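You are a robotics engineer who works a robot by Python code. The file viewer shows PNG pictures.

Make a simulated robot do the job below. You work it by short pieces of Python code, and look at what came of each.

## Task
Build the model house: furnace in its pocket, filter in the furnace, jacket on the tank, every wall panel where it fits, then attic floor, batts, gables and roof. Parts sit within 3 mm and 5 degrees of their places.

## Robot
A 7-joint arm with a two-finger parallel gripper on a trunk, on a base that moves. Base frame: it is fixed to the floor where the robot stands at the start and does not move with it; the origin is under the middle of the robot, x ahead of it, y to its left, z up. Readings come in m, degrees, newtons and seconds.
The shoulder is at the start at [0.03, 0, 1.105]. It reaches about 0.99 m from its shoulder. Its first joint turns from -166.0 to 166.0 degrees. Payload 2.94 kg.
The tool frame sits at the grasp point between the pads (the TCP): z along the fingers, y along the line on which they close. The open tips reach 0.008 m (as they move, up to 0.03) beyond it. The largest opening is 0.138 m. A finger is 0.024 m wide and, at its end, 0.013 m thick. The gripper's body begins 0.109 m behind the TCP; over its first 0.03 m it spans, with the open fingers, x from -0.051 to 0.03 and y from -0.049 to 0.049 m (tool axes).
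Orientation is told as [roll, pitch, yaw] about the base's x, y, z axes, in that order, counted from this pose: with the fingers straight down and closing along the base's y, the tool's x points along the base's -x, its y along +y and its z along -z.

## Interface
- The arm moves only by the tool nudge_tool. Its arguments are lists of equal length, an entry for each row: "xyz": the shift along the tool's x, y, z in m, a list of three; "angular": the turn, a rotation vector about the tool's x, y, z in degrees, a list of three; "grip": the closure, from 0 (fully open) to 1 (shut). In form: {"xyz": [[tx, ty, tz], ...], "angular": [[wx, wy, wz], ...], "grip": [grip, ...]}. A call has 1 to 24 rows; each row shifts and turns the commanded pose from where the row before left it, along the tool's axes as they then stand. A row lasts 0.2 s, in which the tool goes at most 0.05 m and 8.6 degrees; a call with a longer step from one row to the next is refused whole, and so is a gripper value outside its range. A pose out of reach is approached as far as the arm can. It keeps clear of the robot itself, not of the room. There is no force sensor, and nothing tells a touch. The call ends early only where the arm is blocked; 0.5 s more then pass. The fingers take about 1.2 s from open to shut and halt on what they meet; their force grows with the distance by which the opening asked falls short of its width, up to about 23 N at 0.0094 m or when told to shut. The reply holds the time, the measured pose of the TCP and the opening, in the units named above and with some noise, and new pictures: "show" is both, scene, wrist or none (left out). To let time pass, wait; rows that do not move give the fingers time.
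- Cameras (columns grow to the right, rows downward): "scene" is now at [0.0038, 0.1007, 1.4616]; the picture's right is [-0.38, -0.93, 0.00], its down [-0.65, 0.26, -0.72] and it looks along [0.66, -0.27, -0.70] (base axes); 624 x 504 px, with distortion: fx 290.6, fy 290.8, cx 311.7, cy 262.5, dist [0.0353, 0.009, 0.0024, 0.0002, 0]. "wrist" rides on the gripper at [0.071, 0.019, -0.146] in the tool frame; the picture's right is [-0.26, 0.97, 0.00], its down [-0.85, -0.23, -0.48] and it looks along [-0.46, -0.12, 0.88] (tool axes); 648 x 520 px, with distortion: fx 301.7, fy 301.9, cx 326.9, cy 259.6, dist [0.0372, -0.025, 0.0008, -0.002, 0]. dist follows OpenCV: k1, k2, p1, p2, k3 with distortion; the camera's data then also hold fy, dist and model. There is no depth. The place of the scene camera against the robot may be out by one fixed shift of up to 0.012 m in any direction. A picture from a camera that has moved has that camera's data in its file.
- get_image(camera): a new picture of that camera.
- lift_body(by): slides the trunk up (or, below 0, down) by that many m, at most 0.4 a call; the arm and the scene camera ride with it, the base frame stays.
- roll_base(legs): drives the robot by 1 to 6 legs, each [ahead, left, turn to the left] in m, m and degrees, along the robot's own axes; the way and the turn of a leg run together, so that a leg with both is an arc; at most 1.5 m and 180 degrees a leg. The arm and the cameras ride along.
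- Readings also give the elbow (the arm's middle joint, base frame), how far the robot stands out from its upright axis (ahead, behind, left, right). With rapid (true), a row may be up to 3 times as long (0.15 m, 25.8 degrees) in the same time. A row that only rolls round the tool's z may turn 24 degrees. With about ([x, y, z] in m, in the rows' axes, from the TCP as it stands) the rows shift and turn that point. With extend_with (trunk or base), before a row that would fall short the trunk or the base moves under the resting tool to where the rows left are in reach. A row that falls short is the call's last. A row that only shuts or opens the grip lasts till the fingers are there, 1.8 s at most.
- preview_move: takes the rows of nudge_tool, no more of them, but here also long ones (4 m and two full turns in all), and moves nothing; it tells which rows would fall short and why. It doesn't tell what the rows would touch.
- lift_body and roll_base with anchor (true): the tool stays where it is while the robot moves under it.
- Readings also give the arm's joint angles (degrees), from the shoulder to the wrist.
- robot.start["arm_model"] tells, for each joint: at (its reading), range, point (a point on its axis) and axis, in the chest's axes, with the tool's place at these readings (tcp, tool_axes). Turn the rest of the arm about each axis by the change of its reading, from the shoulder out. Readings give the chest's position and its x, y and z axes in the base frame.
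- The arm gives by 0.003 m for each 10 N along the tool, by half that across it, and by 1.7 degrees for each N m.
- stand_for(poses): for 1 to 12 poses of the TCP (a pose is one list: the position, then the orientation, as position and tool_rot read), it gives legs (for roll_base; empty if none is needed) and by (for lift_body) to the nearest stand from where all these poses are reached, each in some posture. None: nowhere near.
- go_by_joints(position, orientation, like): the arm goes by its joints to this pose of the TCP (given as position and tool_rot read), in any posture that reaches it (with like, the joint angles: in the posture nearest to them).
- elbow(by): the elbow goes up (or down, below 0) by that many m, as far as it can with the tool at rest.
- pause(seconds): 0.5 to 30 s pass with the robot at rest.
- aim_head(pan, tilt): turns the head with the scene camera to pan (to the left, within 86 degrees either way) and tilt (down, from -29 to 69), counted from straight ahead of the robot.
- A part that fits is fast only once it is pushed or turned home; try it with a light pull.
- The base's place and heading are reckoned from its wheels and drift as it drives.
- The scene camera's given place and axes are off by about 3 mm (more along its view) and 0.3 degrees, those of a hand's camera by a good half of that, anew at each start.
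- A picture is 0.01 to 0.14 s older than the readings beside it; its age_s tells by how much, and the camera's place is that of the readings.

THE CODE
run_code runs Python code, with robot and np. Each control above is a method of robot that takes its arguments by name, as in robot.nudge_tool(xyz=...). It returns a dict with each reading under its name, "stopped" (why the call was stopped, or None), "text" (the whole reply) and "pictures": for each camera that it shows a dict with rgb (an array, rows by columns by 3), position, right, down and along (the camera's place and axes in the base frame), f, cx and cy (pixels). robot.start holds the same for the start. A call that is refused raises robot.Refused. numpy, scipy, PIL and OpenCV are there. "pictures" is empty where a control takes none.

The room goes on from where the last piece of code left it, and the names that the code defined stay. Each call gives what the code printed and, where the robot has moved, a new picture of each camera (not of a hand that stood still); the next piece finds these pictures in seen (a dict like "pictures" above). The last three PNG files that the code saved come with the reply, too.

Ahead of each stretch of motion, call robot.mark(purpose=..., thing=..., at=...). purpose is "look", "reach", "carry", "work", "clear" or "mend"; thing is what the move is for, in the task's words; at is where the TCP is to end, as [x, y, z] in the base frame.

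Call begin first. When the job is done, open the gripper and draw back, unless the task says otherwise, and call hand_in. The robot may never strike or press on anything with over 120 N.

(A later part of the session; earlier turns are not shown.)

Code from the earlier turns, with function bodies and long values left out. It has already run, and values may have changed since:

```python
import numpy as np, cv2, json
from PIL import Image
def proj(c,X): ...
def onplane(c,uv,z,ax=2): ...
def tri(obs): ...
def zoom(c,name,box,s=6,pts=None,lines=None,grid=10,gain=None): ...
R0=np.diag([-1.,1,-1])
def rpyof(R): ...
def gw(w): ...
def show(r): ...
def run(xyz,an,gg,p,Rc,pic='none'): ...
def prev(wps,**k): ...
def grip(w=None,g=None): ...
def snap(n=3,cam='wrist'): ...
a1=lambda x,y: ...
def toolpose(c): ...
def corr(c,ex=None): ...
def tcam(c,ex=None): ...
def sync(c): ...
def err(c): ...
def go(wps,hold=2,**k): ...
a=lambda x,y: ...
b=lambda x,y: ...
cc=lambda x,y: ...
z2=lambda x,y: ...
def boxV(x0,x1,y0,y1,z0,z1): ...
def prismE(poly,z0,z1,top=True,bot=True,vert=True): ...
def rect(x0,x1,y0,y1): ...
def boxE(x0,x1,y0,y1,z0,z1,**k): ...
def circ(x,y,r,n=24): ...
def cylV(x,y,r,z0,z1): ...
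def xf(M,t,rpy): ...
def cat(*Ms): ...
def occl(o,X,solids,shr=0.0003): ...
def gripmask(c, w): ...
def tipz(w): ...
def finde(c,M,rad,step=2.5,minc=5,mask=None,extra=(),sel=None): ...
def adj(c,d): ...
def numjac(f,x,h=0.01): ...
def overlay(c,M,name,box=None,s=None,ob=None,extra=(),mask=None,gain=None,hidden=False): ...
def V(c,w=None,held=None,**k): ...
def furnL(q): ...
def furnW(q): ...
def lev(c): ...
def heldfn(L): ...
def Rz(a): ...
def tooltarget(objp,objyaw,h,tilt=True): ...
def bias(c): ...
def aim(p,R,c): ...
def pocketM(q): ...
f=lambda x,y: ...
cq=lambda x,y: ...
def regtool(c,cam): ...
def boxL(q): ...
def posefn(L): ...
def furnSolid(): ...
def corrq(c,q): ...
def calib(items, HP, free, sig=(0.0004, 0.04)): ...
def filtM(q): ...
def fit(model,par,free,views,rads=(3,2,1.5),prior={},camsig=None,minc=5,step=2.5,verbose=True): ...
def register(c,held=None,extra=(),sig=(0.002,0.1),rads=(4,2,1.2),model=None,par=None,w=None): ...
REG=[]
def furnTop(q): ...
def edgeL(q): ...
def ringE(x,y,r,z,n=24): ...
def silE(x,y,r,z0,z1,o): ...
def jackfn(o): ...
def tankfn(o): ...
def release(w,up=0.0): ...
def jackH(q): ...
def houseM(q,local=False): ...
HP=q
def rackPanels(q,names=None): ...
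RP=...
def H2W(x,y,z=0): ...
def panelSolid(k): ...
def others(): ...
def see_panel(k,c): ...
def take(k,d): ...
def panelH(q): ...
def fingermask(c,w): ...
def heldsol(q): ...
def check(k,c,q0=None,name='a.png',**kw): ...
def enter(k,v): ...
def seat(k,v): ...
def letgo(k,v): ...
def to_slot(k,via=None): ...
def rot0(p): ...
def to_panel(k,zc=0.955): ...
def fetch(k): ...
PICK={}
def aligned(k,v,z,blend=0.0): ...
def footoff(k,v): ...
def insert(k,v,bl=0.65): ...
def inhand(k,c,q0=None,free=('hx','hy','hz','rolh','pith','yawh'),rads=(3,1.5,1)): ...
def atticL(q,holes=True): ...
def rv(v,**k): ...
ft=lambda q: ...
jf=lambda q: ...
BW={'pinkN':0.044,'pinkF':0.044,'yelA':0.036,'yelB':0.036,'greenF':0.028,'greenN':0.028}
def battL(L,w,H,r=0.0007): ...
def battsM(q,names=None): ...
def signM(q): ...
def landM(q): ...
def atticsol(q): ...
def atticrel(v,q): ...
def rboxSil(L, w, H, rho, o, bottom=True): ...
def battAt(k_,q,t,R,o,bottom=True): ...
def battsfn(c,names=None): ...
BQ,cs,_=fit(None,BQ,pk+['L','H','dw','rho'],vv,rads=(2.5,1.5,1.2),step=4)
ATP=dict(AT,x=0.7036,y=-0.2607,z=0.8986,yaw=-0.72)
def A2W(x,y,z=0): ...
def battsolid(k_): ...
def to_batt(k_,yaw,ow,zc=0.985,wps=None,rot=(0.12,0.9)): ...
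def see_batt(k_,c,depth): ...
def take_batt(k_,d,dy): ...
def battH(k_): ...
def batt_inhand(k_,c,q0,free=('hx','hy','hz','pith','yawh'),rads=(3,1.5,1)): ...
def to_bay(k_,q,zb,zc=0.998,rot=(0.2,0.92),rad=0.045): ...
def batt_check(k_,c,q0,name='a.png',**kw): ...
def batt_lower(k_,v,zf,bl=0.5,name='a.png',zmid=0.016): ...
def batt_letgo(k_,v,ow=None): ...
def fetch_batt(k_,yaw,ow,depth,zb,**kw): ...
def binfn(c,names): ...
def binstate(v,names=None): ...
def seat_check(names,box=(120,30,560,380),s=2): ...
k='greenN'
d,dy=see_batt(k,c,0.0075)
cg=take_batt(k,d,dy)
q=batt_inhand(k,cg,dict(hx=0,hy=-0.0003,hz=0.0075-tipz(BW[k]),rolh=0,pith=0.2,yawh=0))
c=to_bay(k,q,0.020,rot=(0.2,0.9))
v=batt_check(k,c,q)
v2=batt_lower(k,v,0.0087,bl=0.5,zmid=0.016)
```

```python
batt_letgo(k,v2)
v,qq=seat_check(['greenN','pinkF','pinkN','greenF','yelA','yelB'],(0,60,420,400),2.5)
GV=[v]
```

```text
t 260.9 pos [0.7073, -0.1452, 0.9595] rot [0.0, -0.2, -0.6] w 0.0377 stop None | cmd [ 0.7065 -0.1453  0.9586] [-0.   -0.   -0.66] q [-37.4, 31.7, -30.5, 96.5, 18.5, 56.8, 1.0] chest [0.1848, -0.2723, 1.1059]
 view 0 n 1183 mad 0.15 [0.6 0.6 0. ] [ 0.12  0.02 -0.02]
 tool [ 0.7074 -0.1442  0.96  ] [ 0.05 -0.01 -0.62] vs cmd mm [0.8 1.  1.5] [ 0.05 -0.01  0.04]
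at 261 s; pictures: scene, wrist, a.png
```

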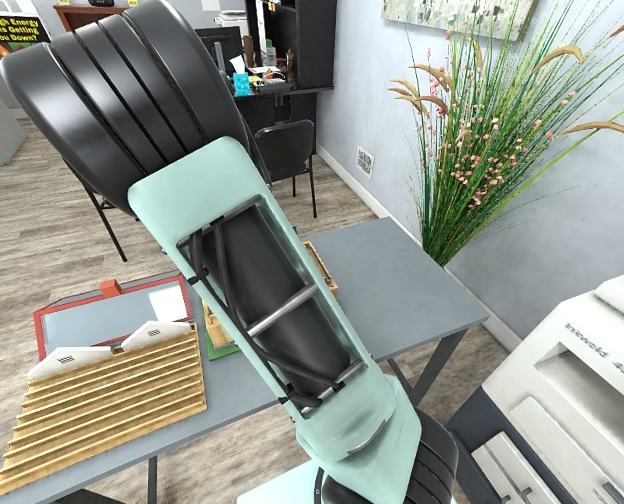

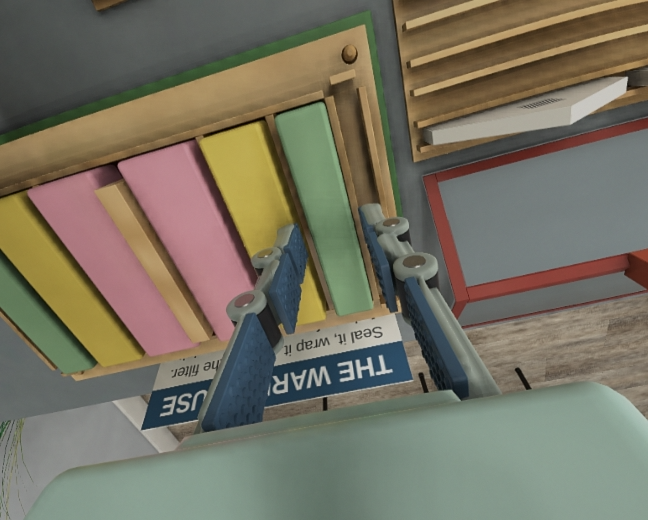

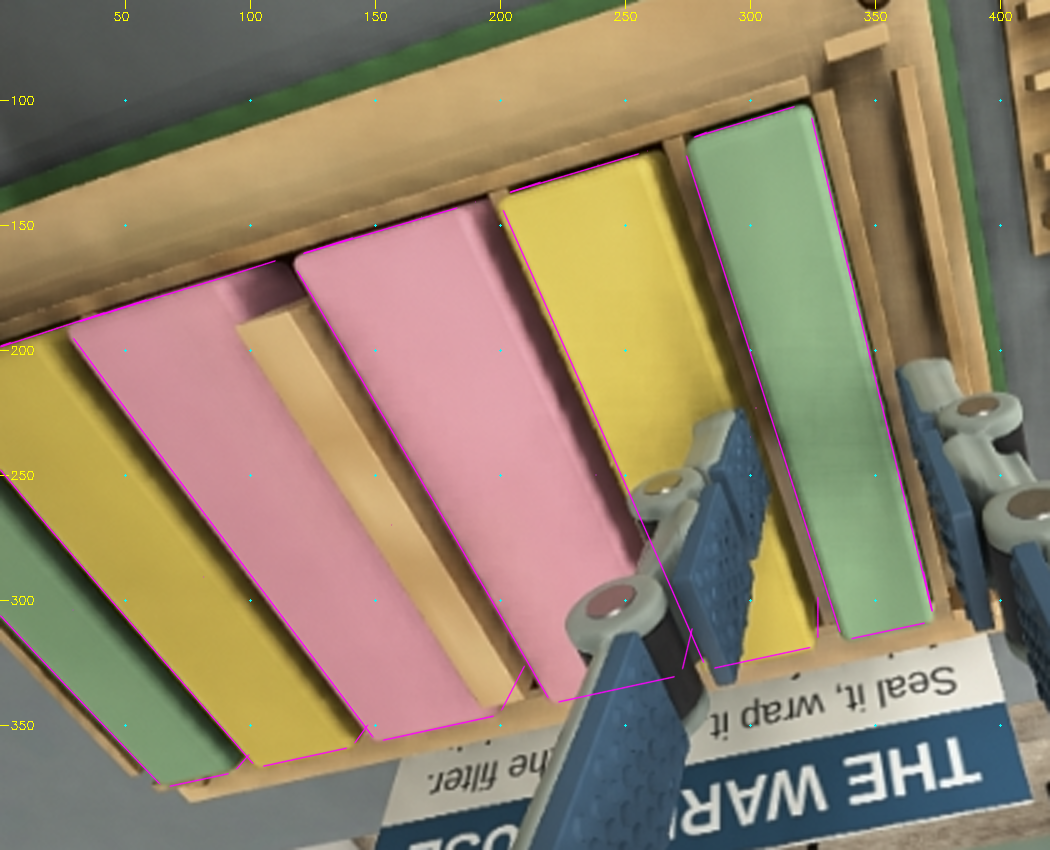

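```python
print(ATP); print(HP)
print(type(PICK), list(PICK.keys()) if isinstance(PICK,dict) else len(PICK))
for i,v_ in enumerate(REG):
    c_=v_['c']; u=proj(c_,np.array([[0.687,0.023,0.885],[0.689,0.195,0.885],[0.825,0.115,0.9]]))
    print(i,np.round(v_['p'],3),round(rpyof(v_['Rl']@R0)[2]),u.round(0).tolist())
```

```text
{'x': 0.7036, 'y': -0.2607, 'z': 0.8986, 'yaw': -0.72, 'tp': np.float64(0.004570963821785793), 'hj': np.float64(0.017364699072238983), 'px': np.float64(0.09858186388364108), 'py': np.float64(0.16085547898864644), 'xi': np.float64(0.07114721256604047), 'tr': np.float64(0.0037957799456016933), 'hl': np.float64(0.05996328533094479), 'hw': np.float64(0.006832233561927288), 'hh': np.float64(0.03646441631054717), 'j1a': np.float64(0.05307826317958183), 'j1b': np.float64(0.05787466214790072), 'j2a': np.float64(0.09622706578842348), 'j2b': np.float64(0.10089509292373233), 'j3a': np.float64(0.13128416079595656), 'j3b': np.float64(0.13597331573993565), 'j4a': np.float64(0.15026021023324426), 'j4b': np.float64(0.1539181534470921), 'xs': np.float64(0.07609961900985478), 'rh': np.float64(0.004566688759233375)}
{'x': np.float64(0.7028048817830425), 'y': np.float64(-0.26117909943017426), 'yaw': np.float64(-0.5803153181333761), 'P': np.float64(0.02187769618212163), 'G': np.float64(0.016107128515554903), 'lip': np.float64(0.004901395919173053), 'web': np.float64(0.00795546662799254), 'zs': np.float64(0.8173495840166788), 'zt': np.float64(0.8978306814910876), 'ax': 0.0875, 'ay': 0.15, 'y1': 0.04, 'y2': -0.025, 'y3': 0.065, 'y4': -0.065, 'sx': np.float64(0.0998821439267568), 'sy': np.float64(0.16284042381397773), 'gx': np.float64(0.11736157101463549), 'gy': np.float64(0.17956523126064558), 'zg': np.float64(0.8087945324773391), 'tx': -0.002, 'ty': -0.065, 'gx0': np.float64(0.11748245800313523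), 'gx1': np.float64(0.11731969096163149), 'gy0': np.float64(0.1798593957269185), 'gy1': np.float64(0.1795145799918952)}
<class 'dict'> ['yellow', 'blueR', 'blueL', 'pale', 'blueLong', 'whiteL']
0 [ 0.702 -0.2    0.934] 89 [[405.0, 417.0], [424.0, 501.0], [301.0, 499.0]]
1 [ 0.702 -0.2    0.917] 89 [[408.0, 434.0], [428.0, 518.0], [300.0, 517.0]]
2 [ 0.703 -0.199  0.906] 89 [[412.0, 445.0], [431.0, 528.0], [300.0, 529.0]]
3 [ 0.702 -0.327  0.94 ] 89 [[419.0, 476.0], [433.0, 537.0], [330.0, 539.0]]
4 [ 0.701 -0.326  0.87 ] 89 [[437.0, 552.0], [448.0, 604.0], [330.0, 614.0]]
5 [ 0.615 -0.254  0.998] 90 [[333.0, 407.0], [360.0, 477.0], [258.0, 473.0]]
6 [ 0.615 -0.251  0.981] 89 [[335.0, 419.0], [363.0, 490.0], [257.0, 487.0]]
7 [ 0.616 -0.252  0.905] 89 [[336.0, 488.0], [369.0, 556.0], [244.0, 558.0]]
8 [ 0.705 -0.111  0.997] 0 [[491.0, 127.0], [716.0, 72.0], [607.0, 259.0]]
9 [ 0.704 -0.111  0.983] 0 [[499.0, 130.0], [729.0, 75.0], [619.0, 267.0]]
10 [ 0.704 -0.112  0.906] 0 [[575.0, 145.0], [658.0, 149.0], [710.0, 324.0]]
11 [ 0.614 -0.344  0.995] 89 [[350.0, 450.0], [372.0, 509.0], [279.0, 507.0]]
12 [ 0.613 -0.346  0.983] 89 [[350.0, 460.0], [373.0, 518.0], [278.0, 517.0]]
13 [ 0.614 -0.344  0.906] 89 [[354.0, 529.0], [380.0, 582.0], [270.0, 586.0]]
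14 [ 0.788 -0.365  0.997] 89 [[474.0, 438.0], [478.0, 499.0], [390.0, 497.0]]
15 [ 0.789 -0.366  0.989] 89 [[478.0, 444.0], [481.0, 505.0], [392.0, 503.0]]
16 [ 0.789 -0.367  0.982] 89 [[480.0, 449.0], [483.0, 510.0], [393.0, 509.0]]
17 [ 0.789 -0.367  0.905] 89 [[509.0, 518.0], [505.0, 573.0], [404.0, 579.0]]
18 [ 0.793 -0.158  0.998] 89 [[468.0, 326.0], [475.0, 422.0], [365.0, 413.0]]
19 [ 0.791 -0.157  0.989] 89 [[469.0, 331.0], [476.0, 428.0], [363.0, 419.0]]
20 [ 0.791 -0.159  0.98 ] 89 [[474.0, 338.0], [480.0, 436.0], [365.0, 427.0]]
21 [ 0.791 -0.159  0.905] 89 [[512.0, 402.0], [509.0, 504.0], [373.0, 502.0]]
22 [ 0.617 -0.168  0.997] 89 [[316.0, 364.0], [349.0, 448.0], [236.0, 442.0]]
23 [ 0.616 -0.167  0.981] 89 [[315.0, 374.0], [349.0, 459.0], [232.0, 454.0]]
24 [ 0.616 -0.167  0.906] 89 [[312.0, 441.0], [353.0, 527.0], [212.0, 527.0]]
25 [ 0.791 -0.262  0.997] 89 [[472.0, 388.0], [477.0, 464.0], [379.0, 459.0]]
26 [ 0.789 -0.262  0.981] 89 [[477.0, 401.0], [481.0, 477.0], [380.0, 472.0]]
27 [ 0.791 -0.262  0.905] 89 [[511.0, 469.0], [508.0, 542.0], [391.0, 545.0]]
28 [ 0.703 -0.41   0.996] -1 [[656.0, 122.0], [-1867.0, 1064.0], [664.0, 216.0]]
29 [ 0.703 -0.41   0.996] -1 [[656.0, 122.0], [-1867.0, 1064.0], [664.0, 216.0]]
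30 [ 0.701 -0.412  0.99 ] -1 [[626.0, 139.0], [-2384.0, 1227.0], [629.0, 223.0]]
31 [ 0.7   -0.411  0.981] -1 [[577.0, 161.0], [-3197.0, 1489.0], [577.0, 232.0]]
32 [ 0.7   -0.412  0.906] -1 [[-2525.0, 1139.0], [-53862.0, 15897.0], [-1620.0, 360.0]]
33 [ 0.704 -0.261  0.96 ] -1 [[732.0, 79.0], [101.0, 343.0], [786.0, 238.0]]
34 [ 0.704 -0.26   0.94 ] -1 [[750.0, 84.0], [-638.0, 596.0], [782.0, 248.0]]
35 [ 0.704 -0.337  0.97 ] -1 [[731.0, 89.0], [-1285.0, 845.0], [738.0, 222.0]]
36 [ 0.703 -0.337  0.958] -1 [[707.0, 108.0], [-2264.0, 1163.0], [696.0, 232.0]]
37 [ 0.703 -0.337  0.948] -1 [[669.0, 127.0], [-3456.0, 1545.0], [646.0, 239.0]]
38 [ 0.703 -0.183  0.97 ] -1 [[617.0, 101.0], [705.0, 105.0], [721.0, 252.0]]
39 [ 0.705 -0.183  0.964] -1 [[626.0, 98.0], [678.0, 117.0], [729.0, 254.0]]
40 [ 0.705 -0.184  0.949] -1 [[647.0, 98.0], [584.0, 160.0], [748.0, 262.0]]
41 [ 0.702 -0.377  0.973] -1 [[658.0, 125.0], [-2517.0, 1278.0], [650.0, 226.0]]
42 [ 0.702 -0.376  0.96 ] -1 [[578.0, 162.0], [-4210.0, 1830.0], [560.0, 239.0]]
43 [ 0.701 -0.376  0.959] -1 [[580.0, 161.0], [-4188.0, 1818.0], [561.0, 239.0]]
44 [ 0.701 -0.29   0.991] -1 [[725.0, 72.0], [364.0, 245.0], [782.0, 218.0]]
45 [ 0.701 -0.29   0.965] -1 [[747.0, 78.0], [-204.0, 453.0], [784.0, 230.0]]
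46 [ 0.701 -0.29   0.965] -1 [[747.0, 79.0], [-206.0, 453.0], [784.0, 231.0]]
47 [ 0.703 -0.23   0.993] -1 [[657.0, 83.0], [665.0, 119.0], [744.0, 229.0]]
48 [ 0.703 -0.23   0.965] -1 [[693.0, 85.0], [458.0, 210.0], [771.0, 243.0]]
49 [ 0.704 -0.23   0.965] -1 [[693.0, 83.0], [453.0, 211.0], [771.0, 242.0]]
50 [ 0.706 -0.144  0.974] -1 [[555.0, 114.0], [748.0, 77.0], [670.0, 260.0]]
51 [ 0.707 -0.144  0.96 ] -1 [[569.0, 113.0], [740.0, 87.0], [687.0, 268.0]]
52 [ 0.707 -0.144  0.96 ] -1 [[569.0, 113.0], [740.0, 87.0], [687.0, 268.0]]
at 261 s; pictures: none, as the robot has not moved
```

```python
def tile(cs,name,cols=3,lab=None):
    ims=[]
    for i,c in enumerate(cs):
        im=np.zeros((520,648,3),np.uint8); a=c['rgb']; im[:a.shape[0],:a.shape[1]]=a
        cv2.putText(im,str(lab[i] if lab else i),(10,30),0,1,(255,0,255),2); ims.append(im)
    while len(ims)%cols: ims.append(np.zeros_like(ims[0]))
    Image.fromarray(np.vstack([np.hstack(ims[i:i+cols]) for i in range(0,len(ims),cols)])).save(name)
print({k_:type(v_) for k_,v_ in PICK.items()})
pk=[v_['c'] if 'c' in v_ else v_ for v_ in PICK.values()] if isinstance(list(PICK.values())[0],dict) else [v_[0] for v_ in PICK.values()]
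tile(pk,'a.png',lab=list(PICK))
tile([REG[i]['c'] for i in (8,9,10,18,22,52)],'b.png',lab=(8,9,10,18,22,52))
```

```text
{'yellow': <class 'dict'>, 'blueR': <class 'dict'>, 'blueL': <class 'dict'>, 'pale': <class 'dict'>, 'blueLong': <class 'dict'>, 'whiteL': <class 'dict'>}
at 261 s; pictures: a.png, b.png
```

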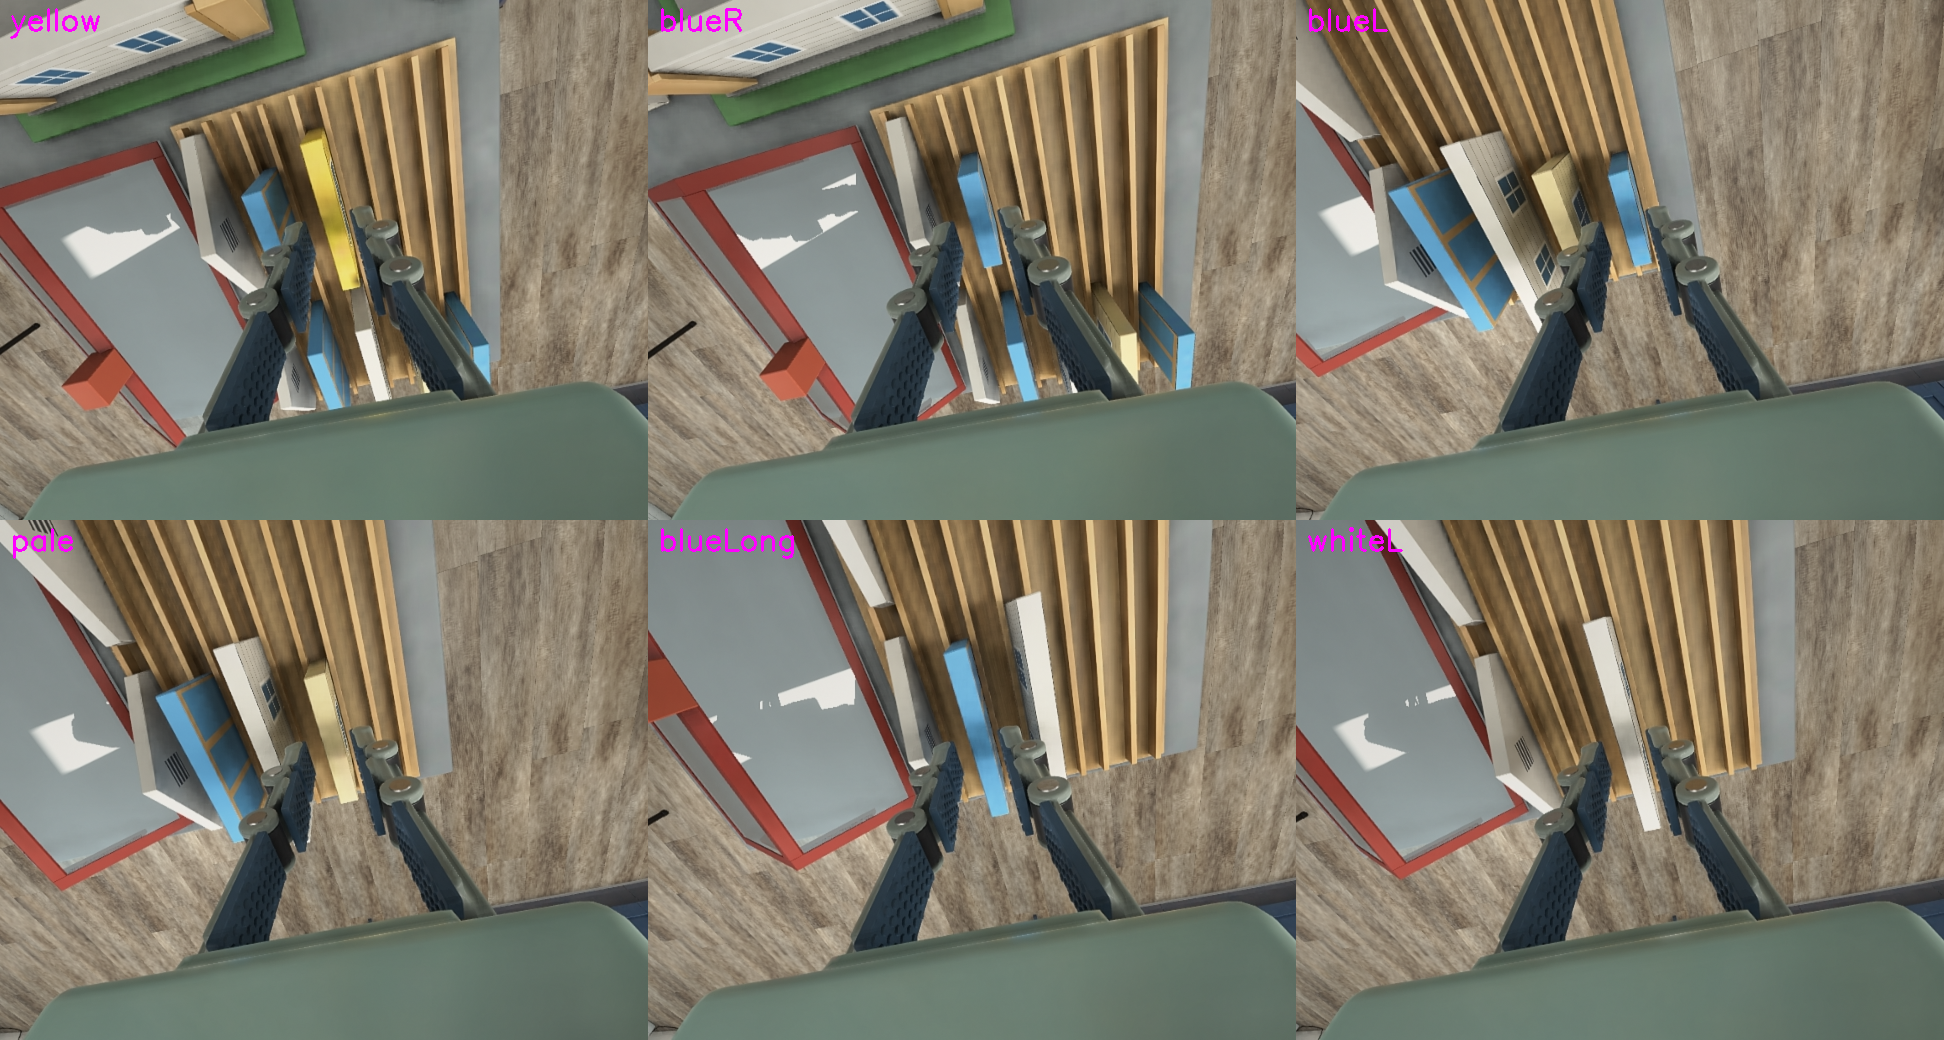

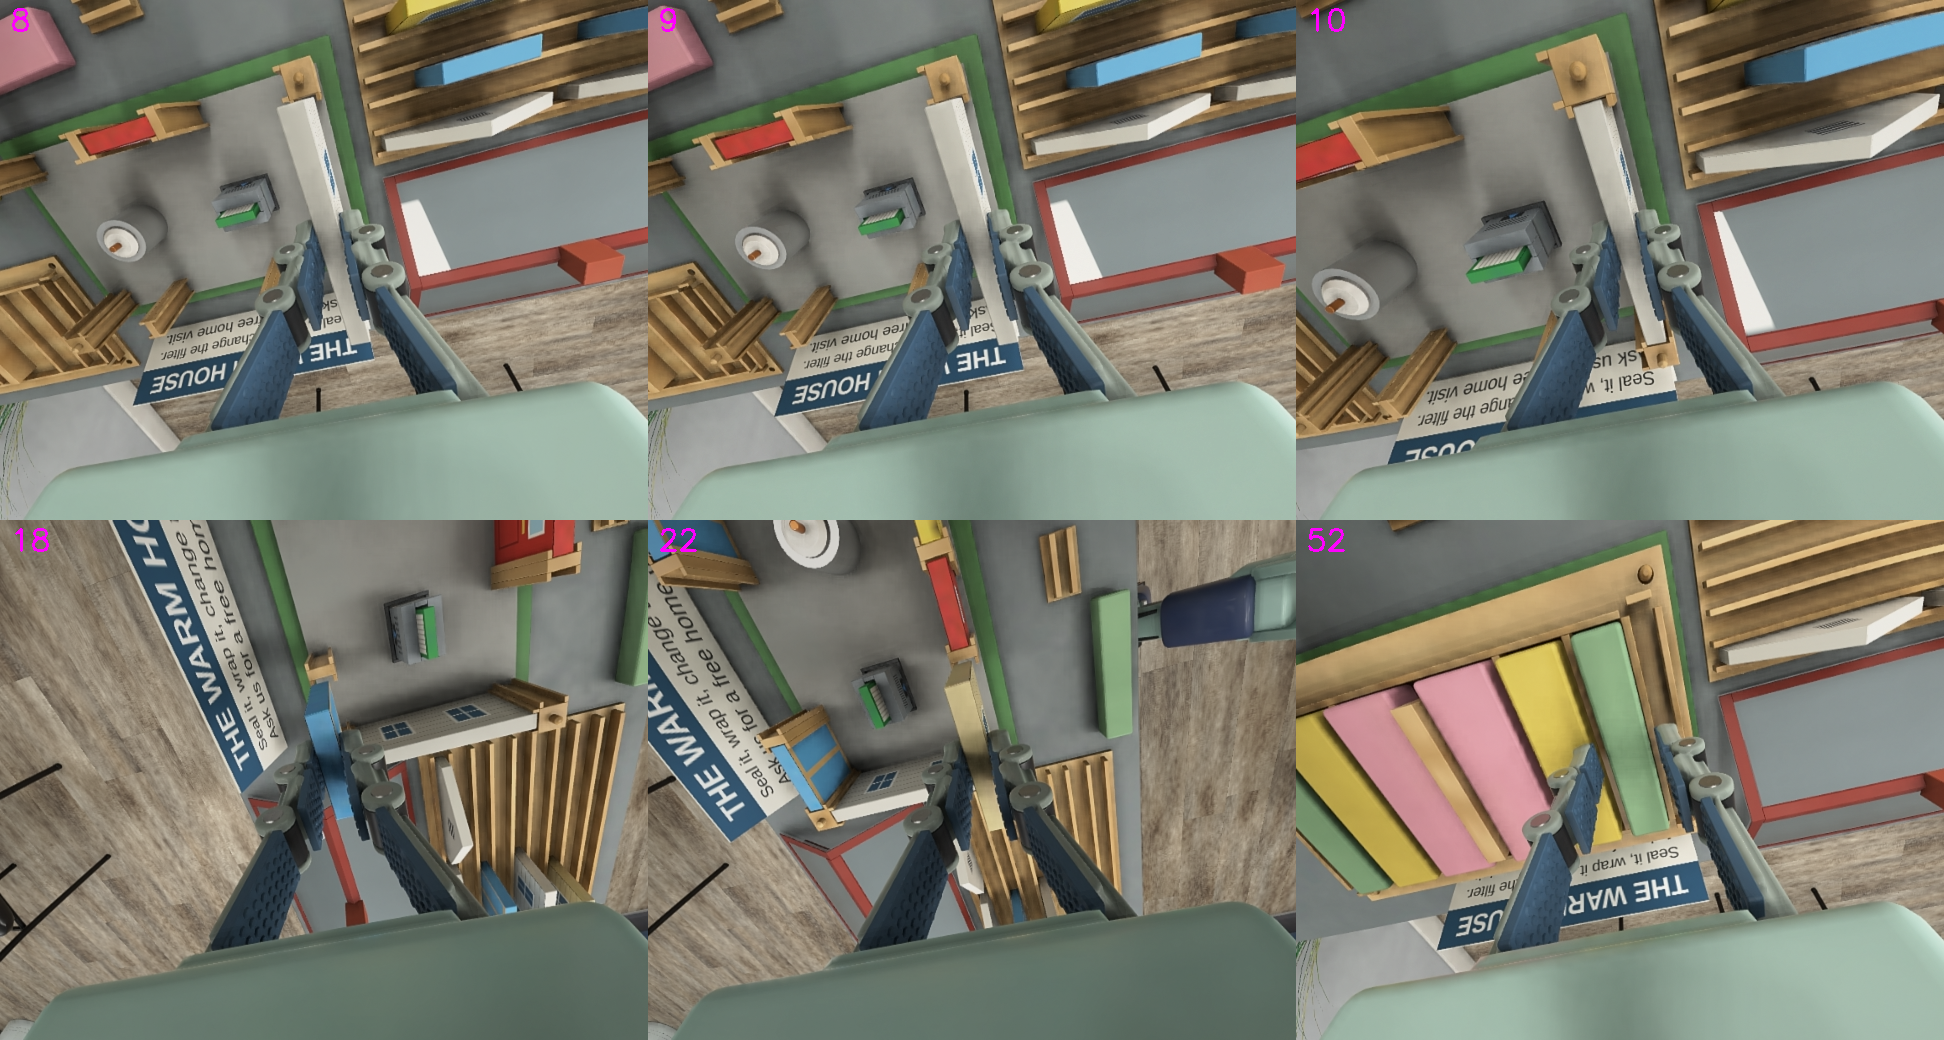

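```python
print({k_:round(float(v_),4) for k_,v_ in RP.items()})
zoom(REG[10]['c'],'a.png',(380,70,648,200),5)
zoom(PICK['yellow'],'b.png',(150,110,330,420),4)
zoom(PICK['whiteL'],'c.png',(100,60,320,320),4)
```

```text
{'T': 0.014, 'ztop': 0.8859, 'yaw': -0.5434, 'zb': 0.805, 'x_door': 0.5039, 'y_door': 0.0242, 'w_door': 0.055, 'x_whiteR': 0.5495, 'y_whiteR': 0.0239, 'w_whiteR': 0.151, 'x_yellow': 0.5955, 'y_yellow': 0.0236, 'w_yellow': 0.108, 'x_blueR': 0.6415, 'y_blueR': 0.0232, 'w_blueR': 0.068, 'x_blueL': 0.5062, 'y_blueL': 0.1968, 'w_blueL': 0.068, 'x_pale': 0.5514, 'y_pale': 0.1959, 'w_pale': 0.093, 'x_whiteL': 0.5977, 'y_whiteL': 0.1955, 'w_whiteL': 0.151, 'x_blueLong': 0.6433, 'y_blueLong': 0.1946, 'w_blueLong': 0.12}
at 261 s; pictures: a.png, b.png, c.png
```

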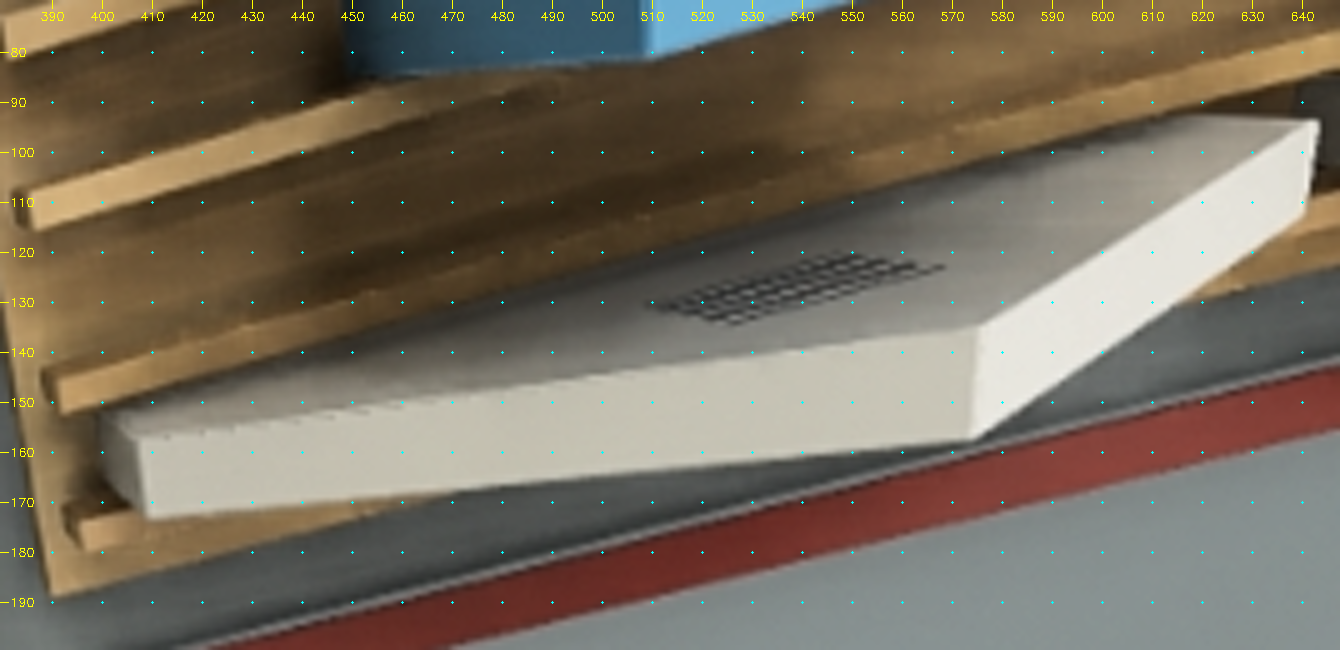

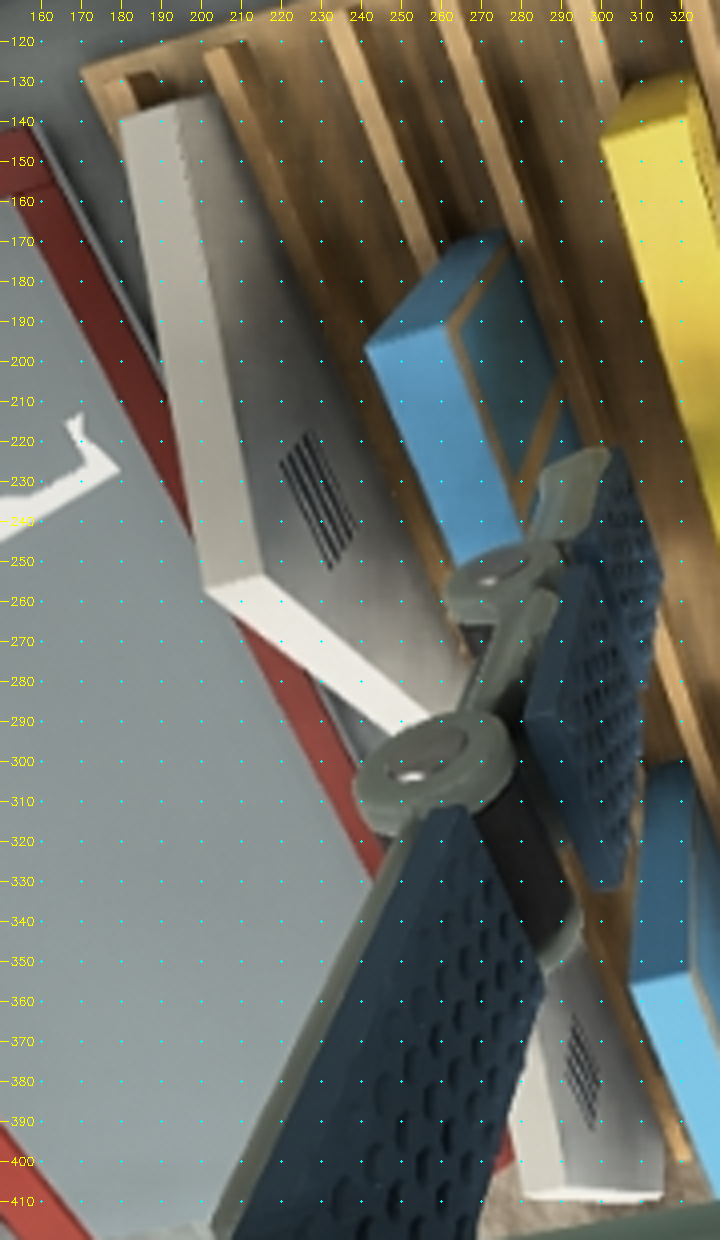

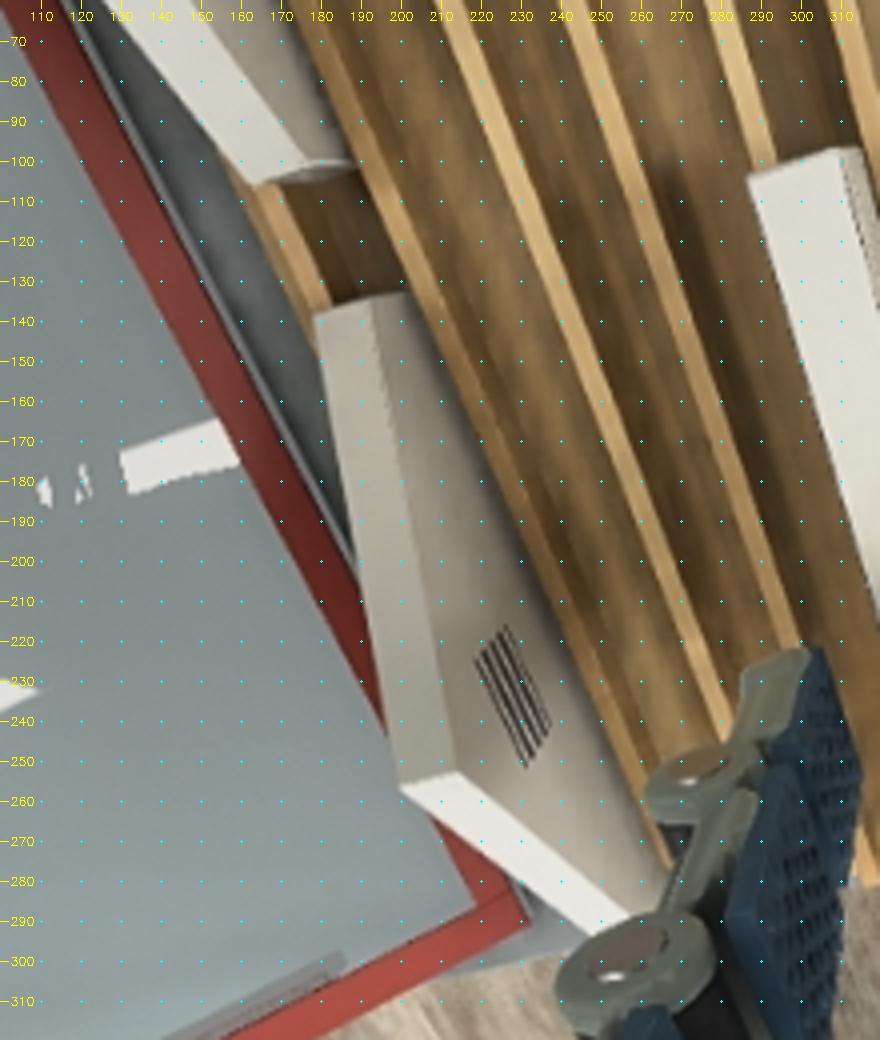

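```python
cY=corr(PICK['yellow']); c10=REG[10]['c']
for nm,o in dict(apexF=[(c10,(575,134.7)),(cY,(215.3,253))],apexB=[(c10,(574.2,157.5)),(cY,(201,257.5))],endF=[(c10,(407,157.3)),(cY,(193.5,135.5))],endB=[(c10,(409,173.3)),(cY,(180,139.8))]).items():
    X,r_=tri(o); print(nm,X.round(4),r_)
print(onplane(c10,(643,93.8),0.6815,0))
def gableL(q,bottom=False):
    L,T,h1,h2=q['L']/2,q['T']/2,q['h1'],q['h2']
    P=np.array([[-L,0],[-L,h1],[0,h2],[L,h1],[L,0]]); F=np.c_[P[:,0],np.full(5,-T),P[:,1]]; B=F+[0,2*T,0]; E=[]
    for i in range(5 if bottom else 4): E+=[[F[i],F[(i+1)%5]],[B[i],B[(i+1)%5]]]
    for i in (range(5) if bottom else (1,2,3)): E.append([F[i],B[i]])
    return np.array(E),[np.r_[F,B]]
def rackG(q,names=('A','B')):
    return cat(*[xf(gableL(q),[q['x_'+j],q['y_'+j],q['zb']],[0,0,q['yaw_'+j]]) for j in names])
GQ=dict(L=0.150,T=0.012,h1=0.030,h2=0.080,zb=0.805,x_A=0.6875,y_A=0.023,yaw_A=89.45,x_B=0.689,y_B=0.195,yaw_B=89.45)
overlay(c10,rackG(GQ),'a.png',(380,70,648,200),5)
overlay(cY,rackG(GQ),'b.png',(150,110,330,420),4)
```

```text
apexF [0.6828 0.0237 0.8851] [[2.3, 1.7], [1.2, -1.6]]
apexB [0.6947 0.0247 0.8846] [[1.8, 1.5], [1.0, -1.3]]
endF [ 0.682  -0.0511  0.8357] [[1.2, 0.9], [0.6, -1.2]]
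endB [ 0.6935 -0.0511  0.8347] [[1.2, 0.9], [0.7, -1.2]]
[0.6815     0.09403463 0.83999646]
at 261 s; pictures: a.png, b.png
```

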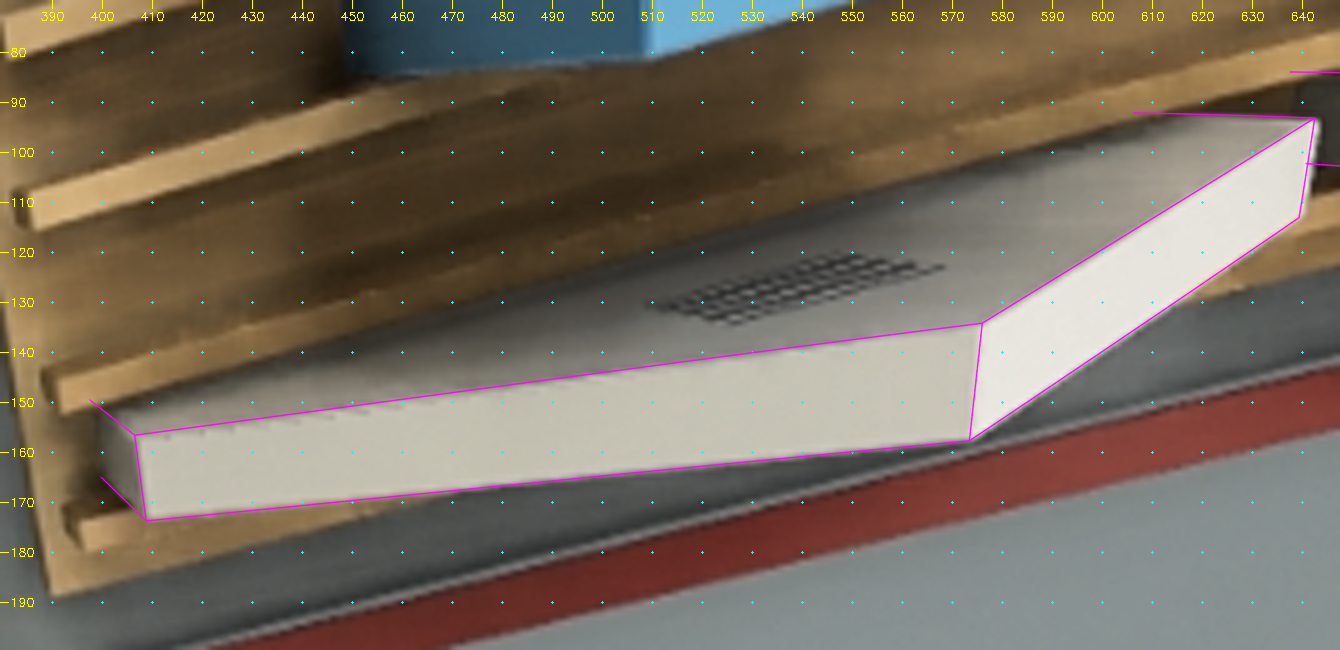

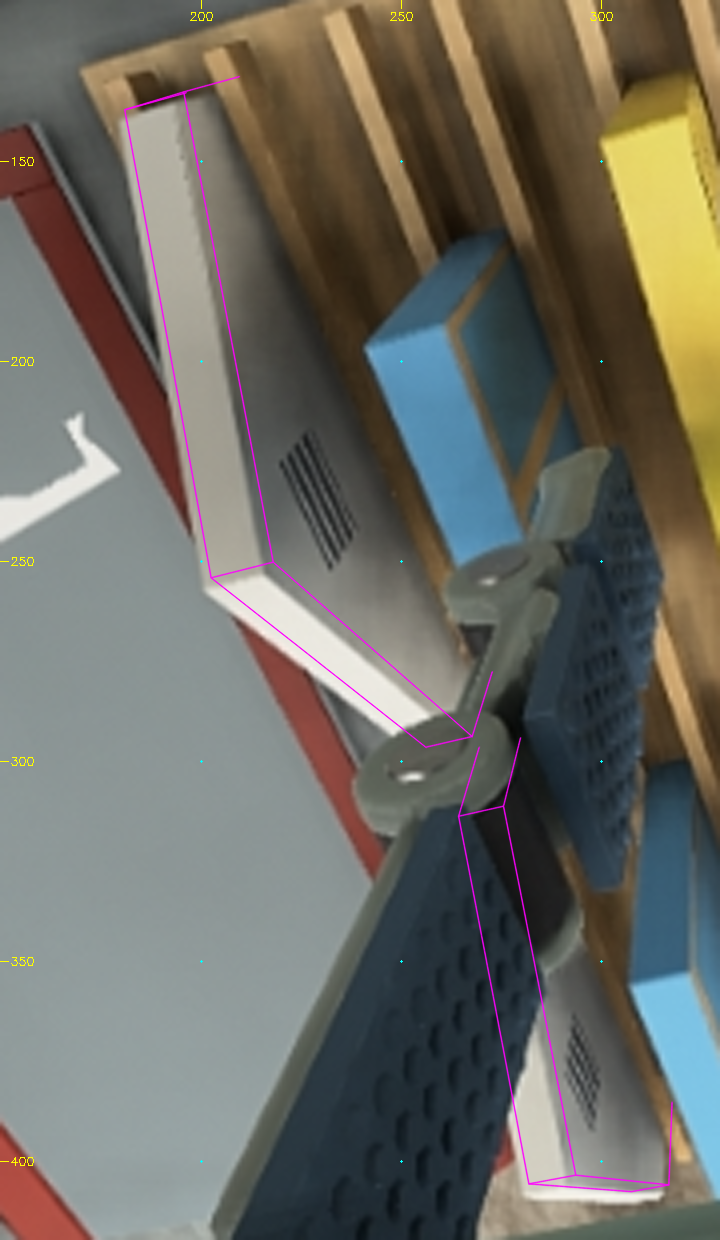

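```python
def gableL(q,bottom=False,z0=0.015):
    L,T,h1,h2=q['L']/2,q['T']/2,q['h1'],q['h2']
    P=np.array([[-L,0],[-L,h1],[0,h2],[L,h1],[L,0]]); F=np.c_[P[:,0],np.full(5,-T),P[:,1]]; B=F+[0,2*T,0]; S=np.r_[F,B]; E=[]
    if not bottom: F[[0,4],2]=z0; B[[0,4],2]=z0
    for i in range(5 if bottom else 4): E+=[[F[i],F[(i+1)%5]],[B[i],B[(i+1)%5]]]
    for i in (range(5) if bottom else (1,2,3)): E.append([F[i],B[i]])
    return np.array(E),[S]
pan=lambda names: rackPanels(RP,names)[1]
vs=[dict(c=REG[i]['c'],mask=REG[i]['mask'],sig=(0.0004,0.05)) for i in (8,9,10,52,50)]
for n_,ex in dict(yellow=['blueR','blueLong'],blueR=['blueR','blueLong'],pale=['blueLong'],blueLong=['blueLong'],whiteL=['whiteL']).items():
    vs.append(dict(V(PICK[n_],extra=pan(ex)),sig=(0.0012,0.12)))
GQ,gcs,_=fit(rackG,GQ,['L','T','h1','h2','x_A','y_A','yaw_A','x_B','y_B','yaw_B'],vs,rads=(4,2.5,1.5,1),step=2)
zoom(gcs[5],'a.png',(0,120,300,460),4)
zoom(gcs[8],'b.png',(0,40,300,380),4)
zoom(REG[8]['c'],'c.png',(370,90,648,340),4)
```

```text
L=0.1498(0.4)  T=0.0117(0.0)  h1=0.0312(0.8)  h2=0.0808(0.7)  x_A=0.6878(0.3)  y_A=0.0231(0.4)  yaw_A=89.46(0.04)  x_B=0.6896(0.3)  y_B=0.1948(0.8)  yaw_B=89.43(0.10)
 view 0 n 269 mad 0.10 [ 0.1  0.1 -0. ] [ 0.   -0.02 -0.02]
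 view 1 n 270 mad 0.11 [ 0.2  0.2 -0. ] [ 0.   -0.02 -0.02]
 view 2 n 278 mad 0.16 [0.3 0.2 0.3] [ 0.   -0.03  0.  ]
 view 3 n 228 mad 0.21 [-0.1 -0.2 -0.1] [-0.03  0.    0.01]
 view 4 n 230 mad 0.19 [-0.1 -0.3 -0.2] [-0.04  0.01  0.01]
 view 5 n 173 mad 0.14 [-1.  -0.9 -1. ] [-0.06  0.04  0.03]
 view 6 n 204 mad 0.11 [0.1 0.1 0.6] [ 0.01 -0.04  0.02]
 view 7 n 387 mad 0.18 [-0.8 -0.2  0.3] [-0.01  0.03 -0.04]
 view 8 n 250 mad 0.11 [-0.5 -0.   0.3] [-0.01 -0.02  0.05]
 view 9 n 320 mad 0.18 [-0.5  0.  -0.3] [ 0.02  0.   -0.04]
at 261 s; pictures: a.png, b.png, c.png
```

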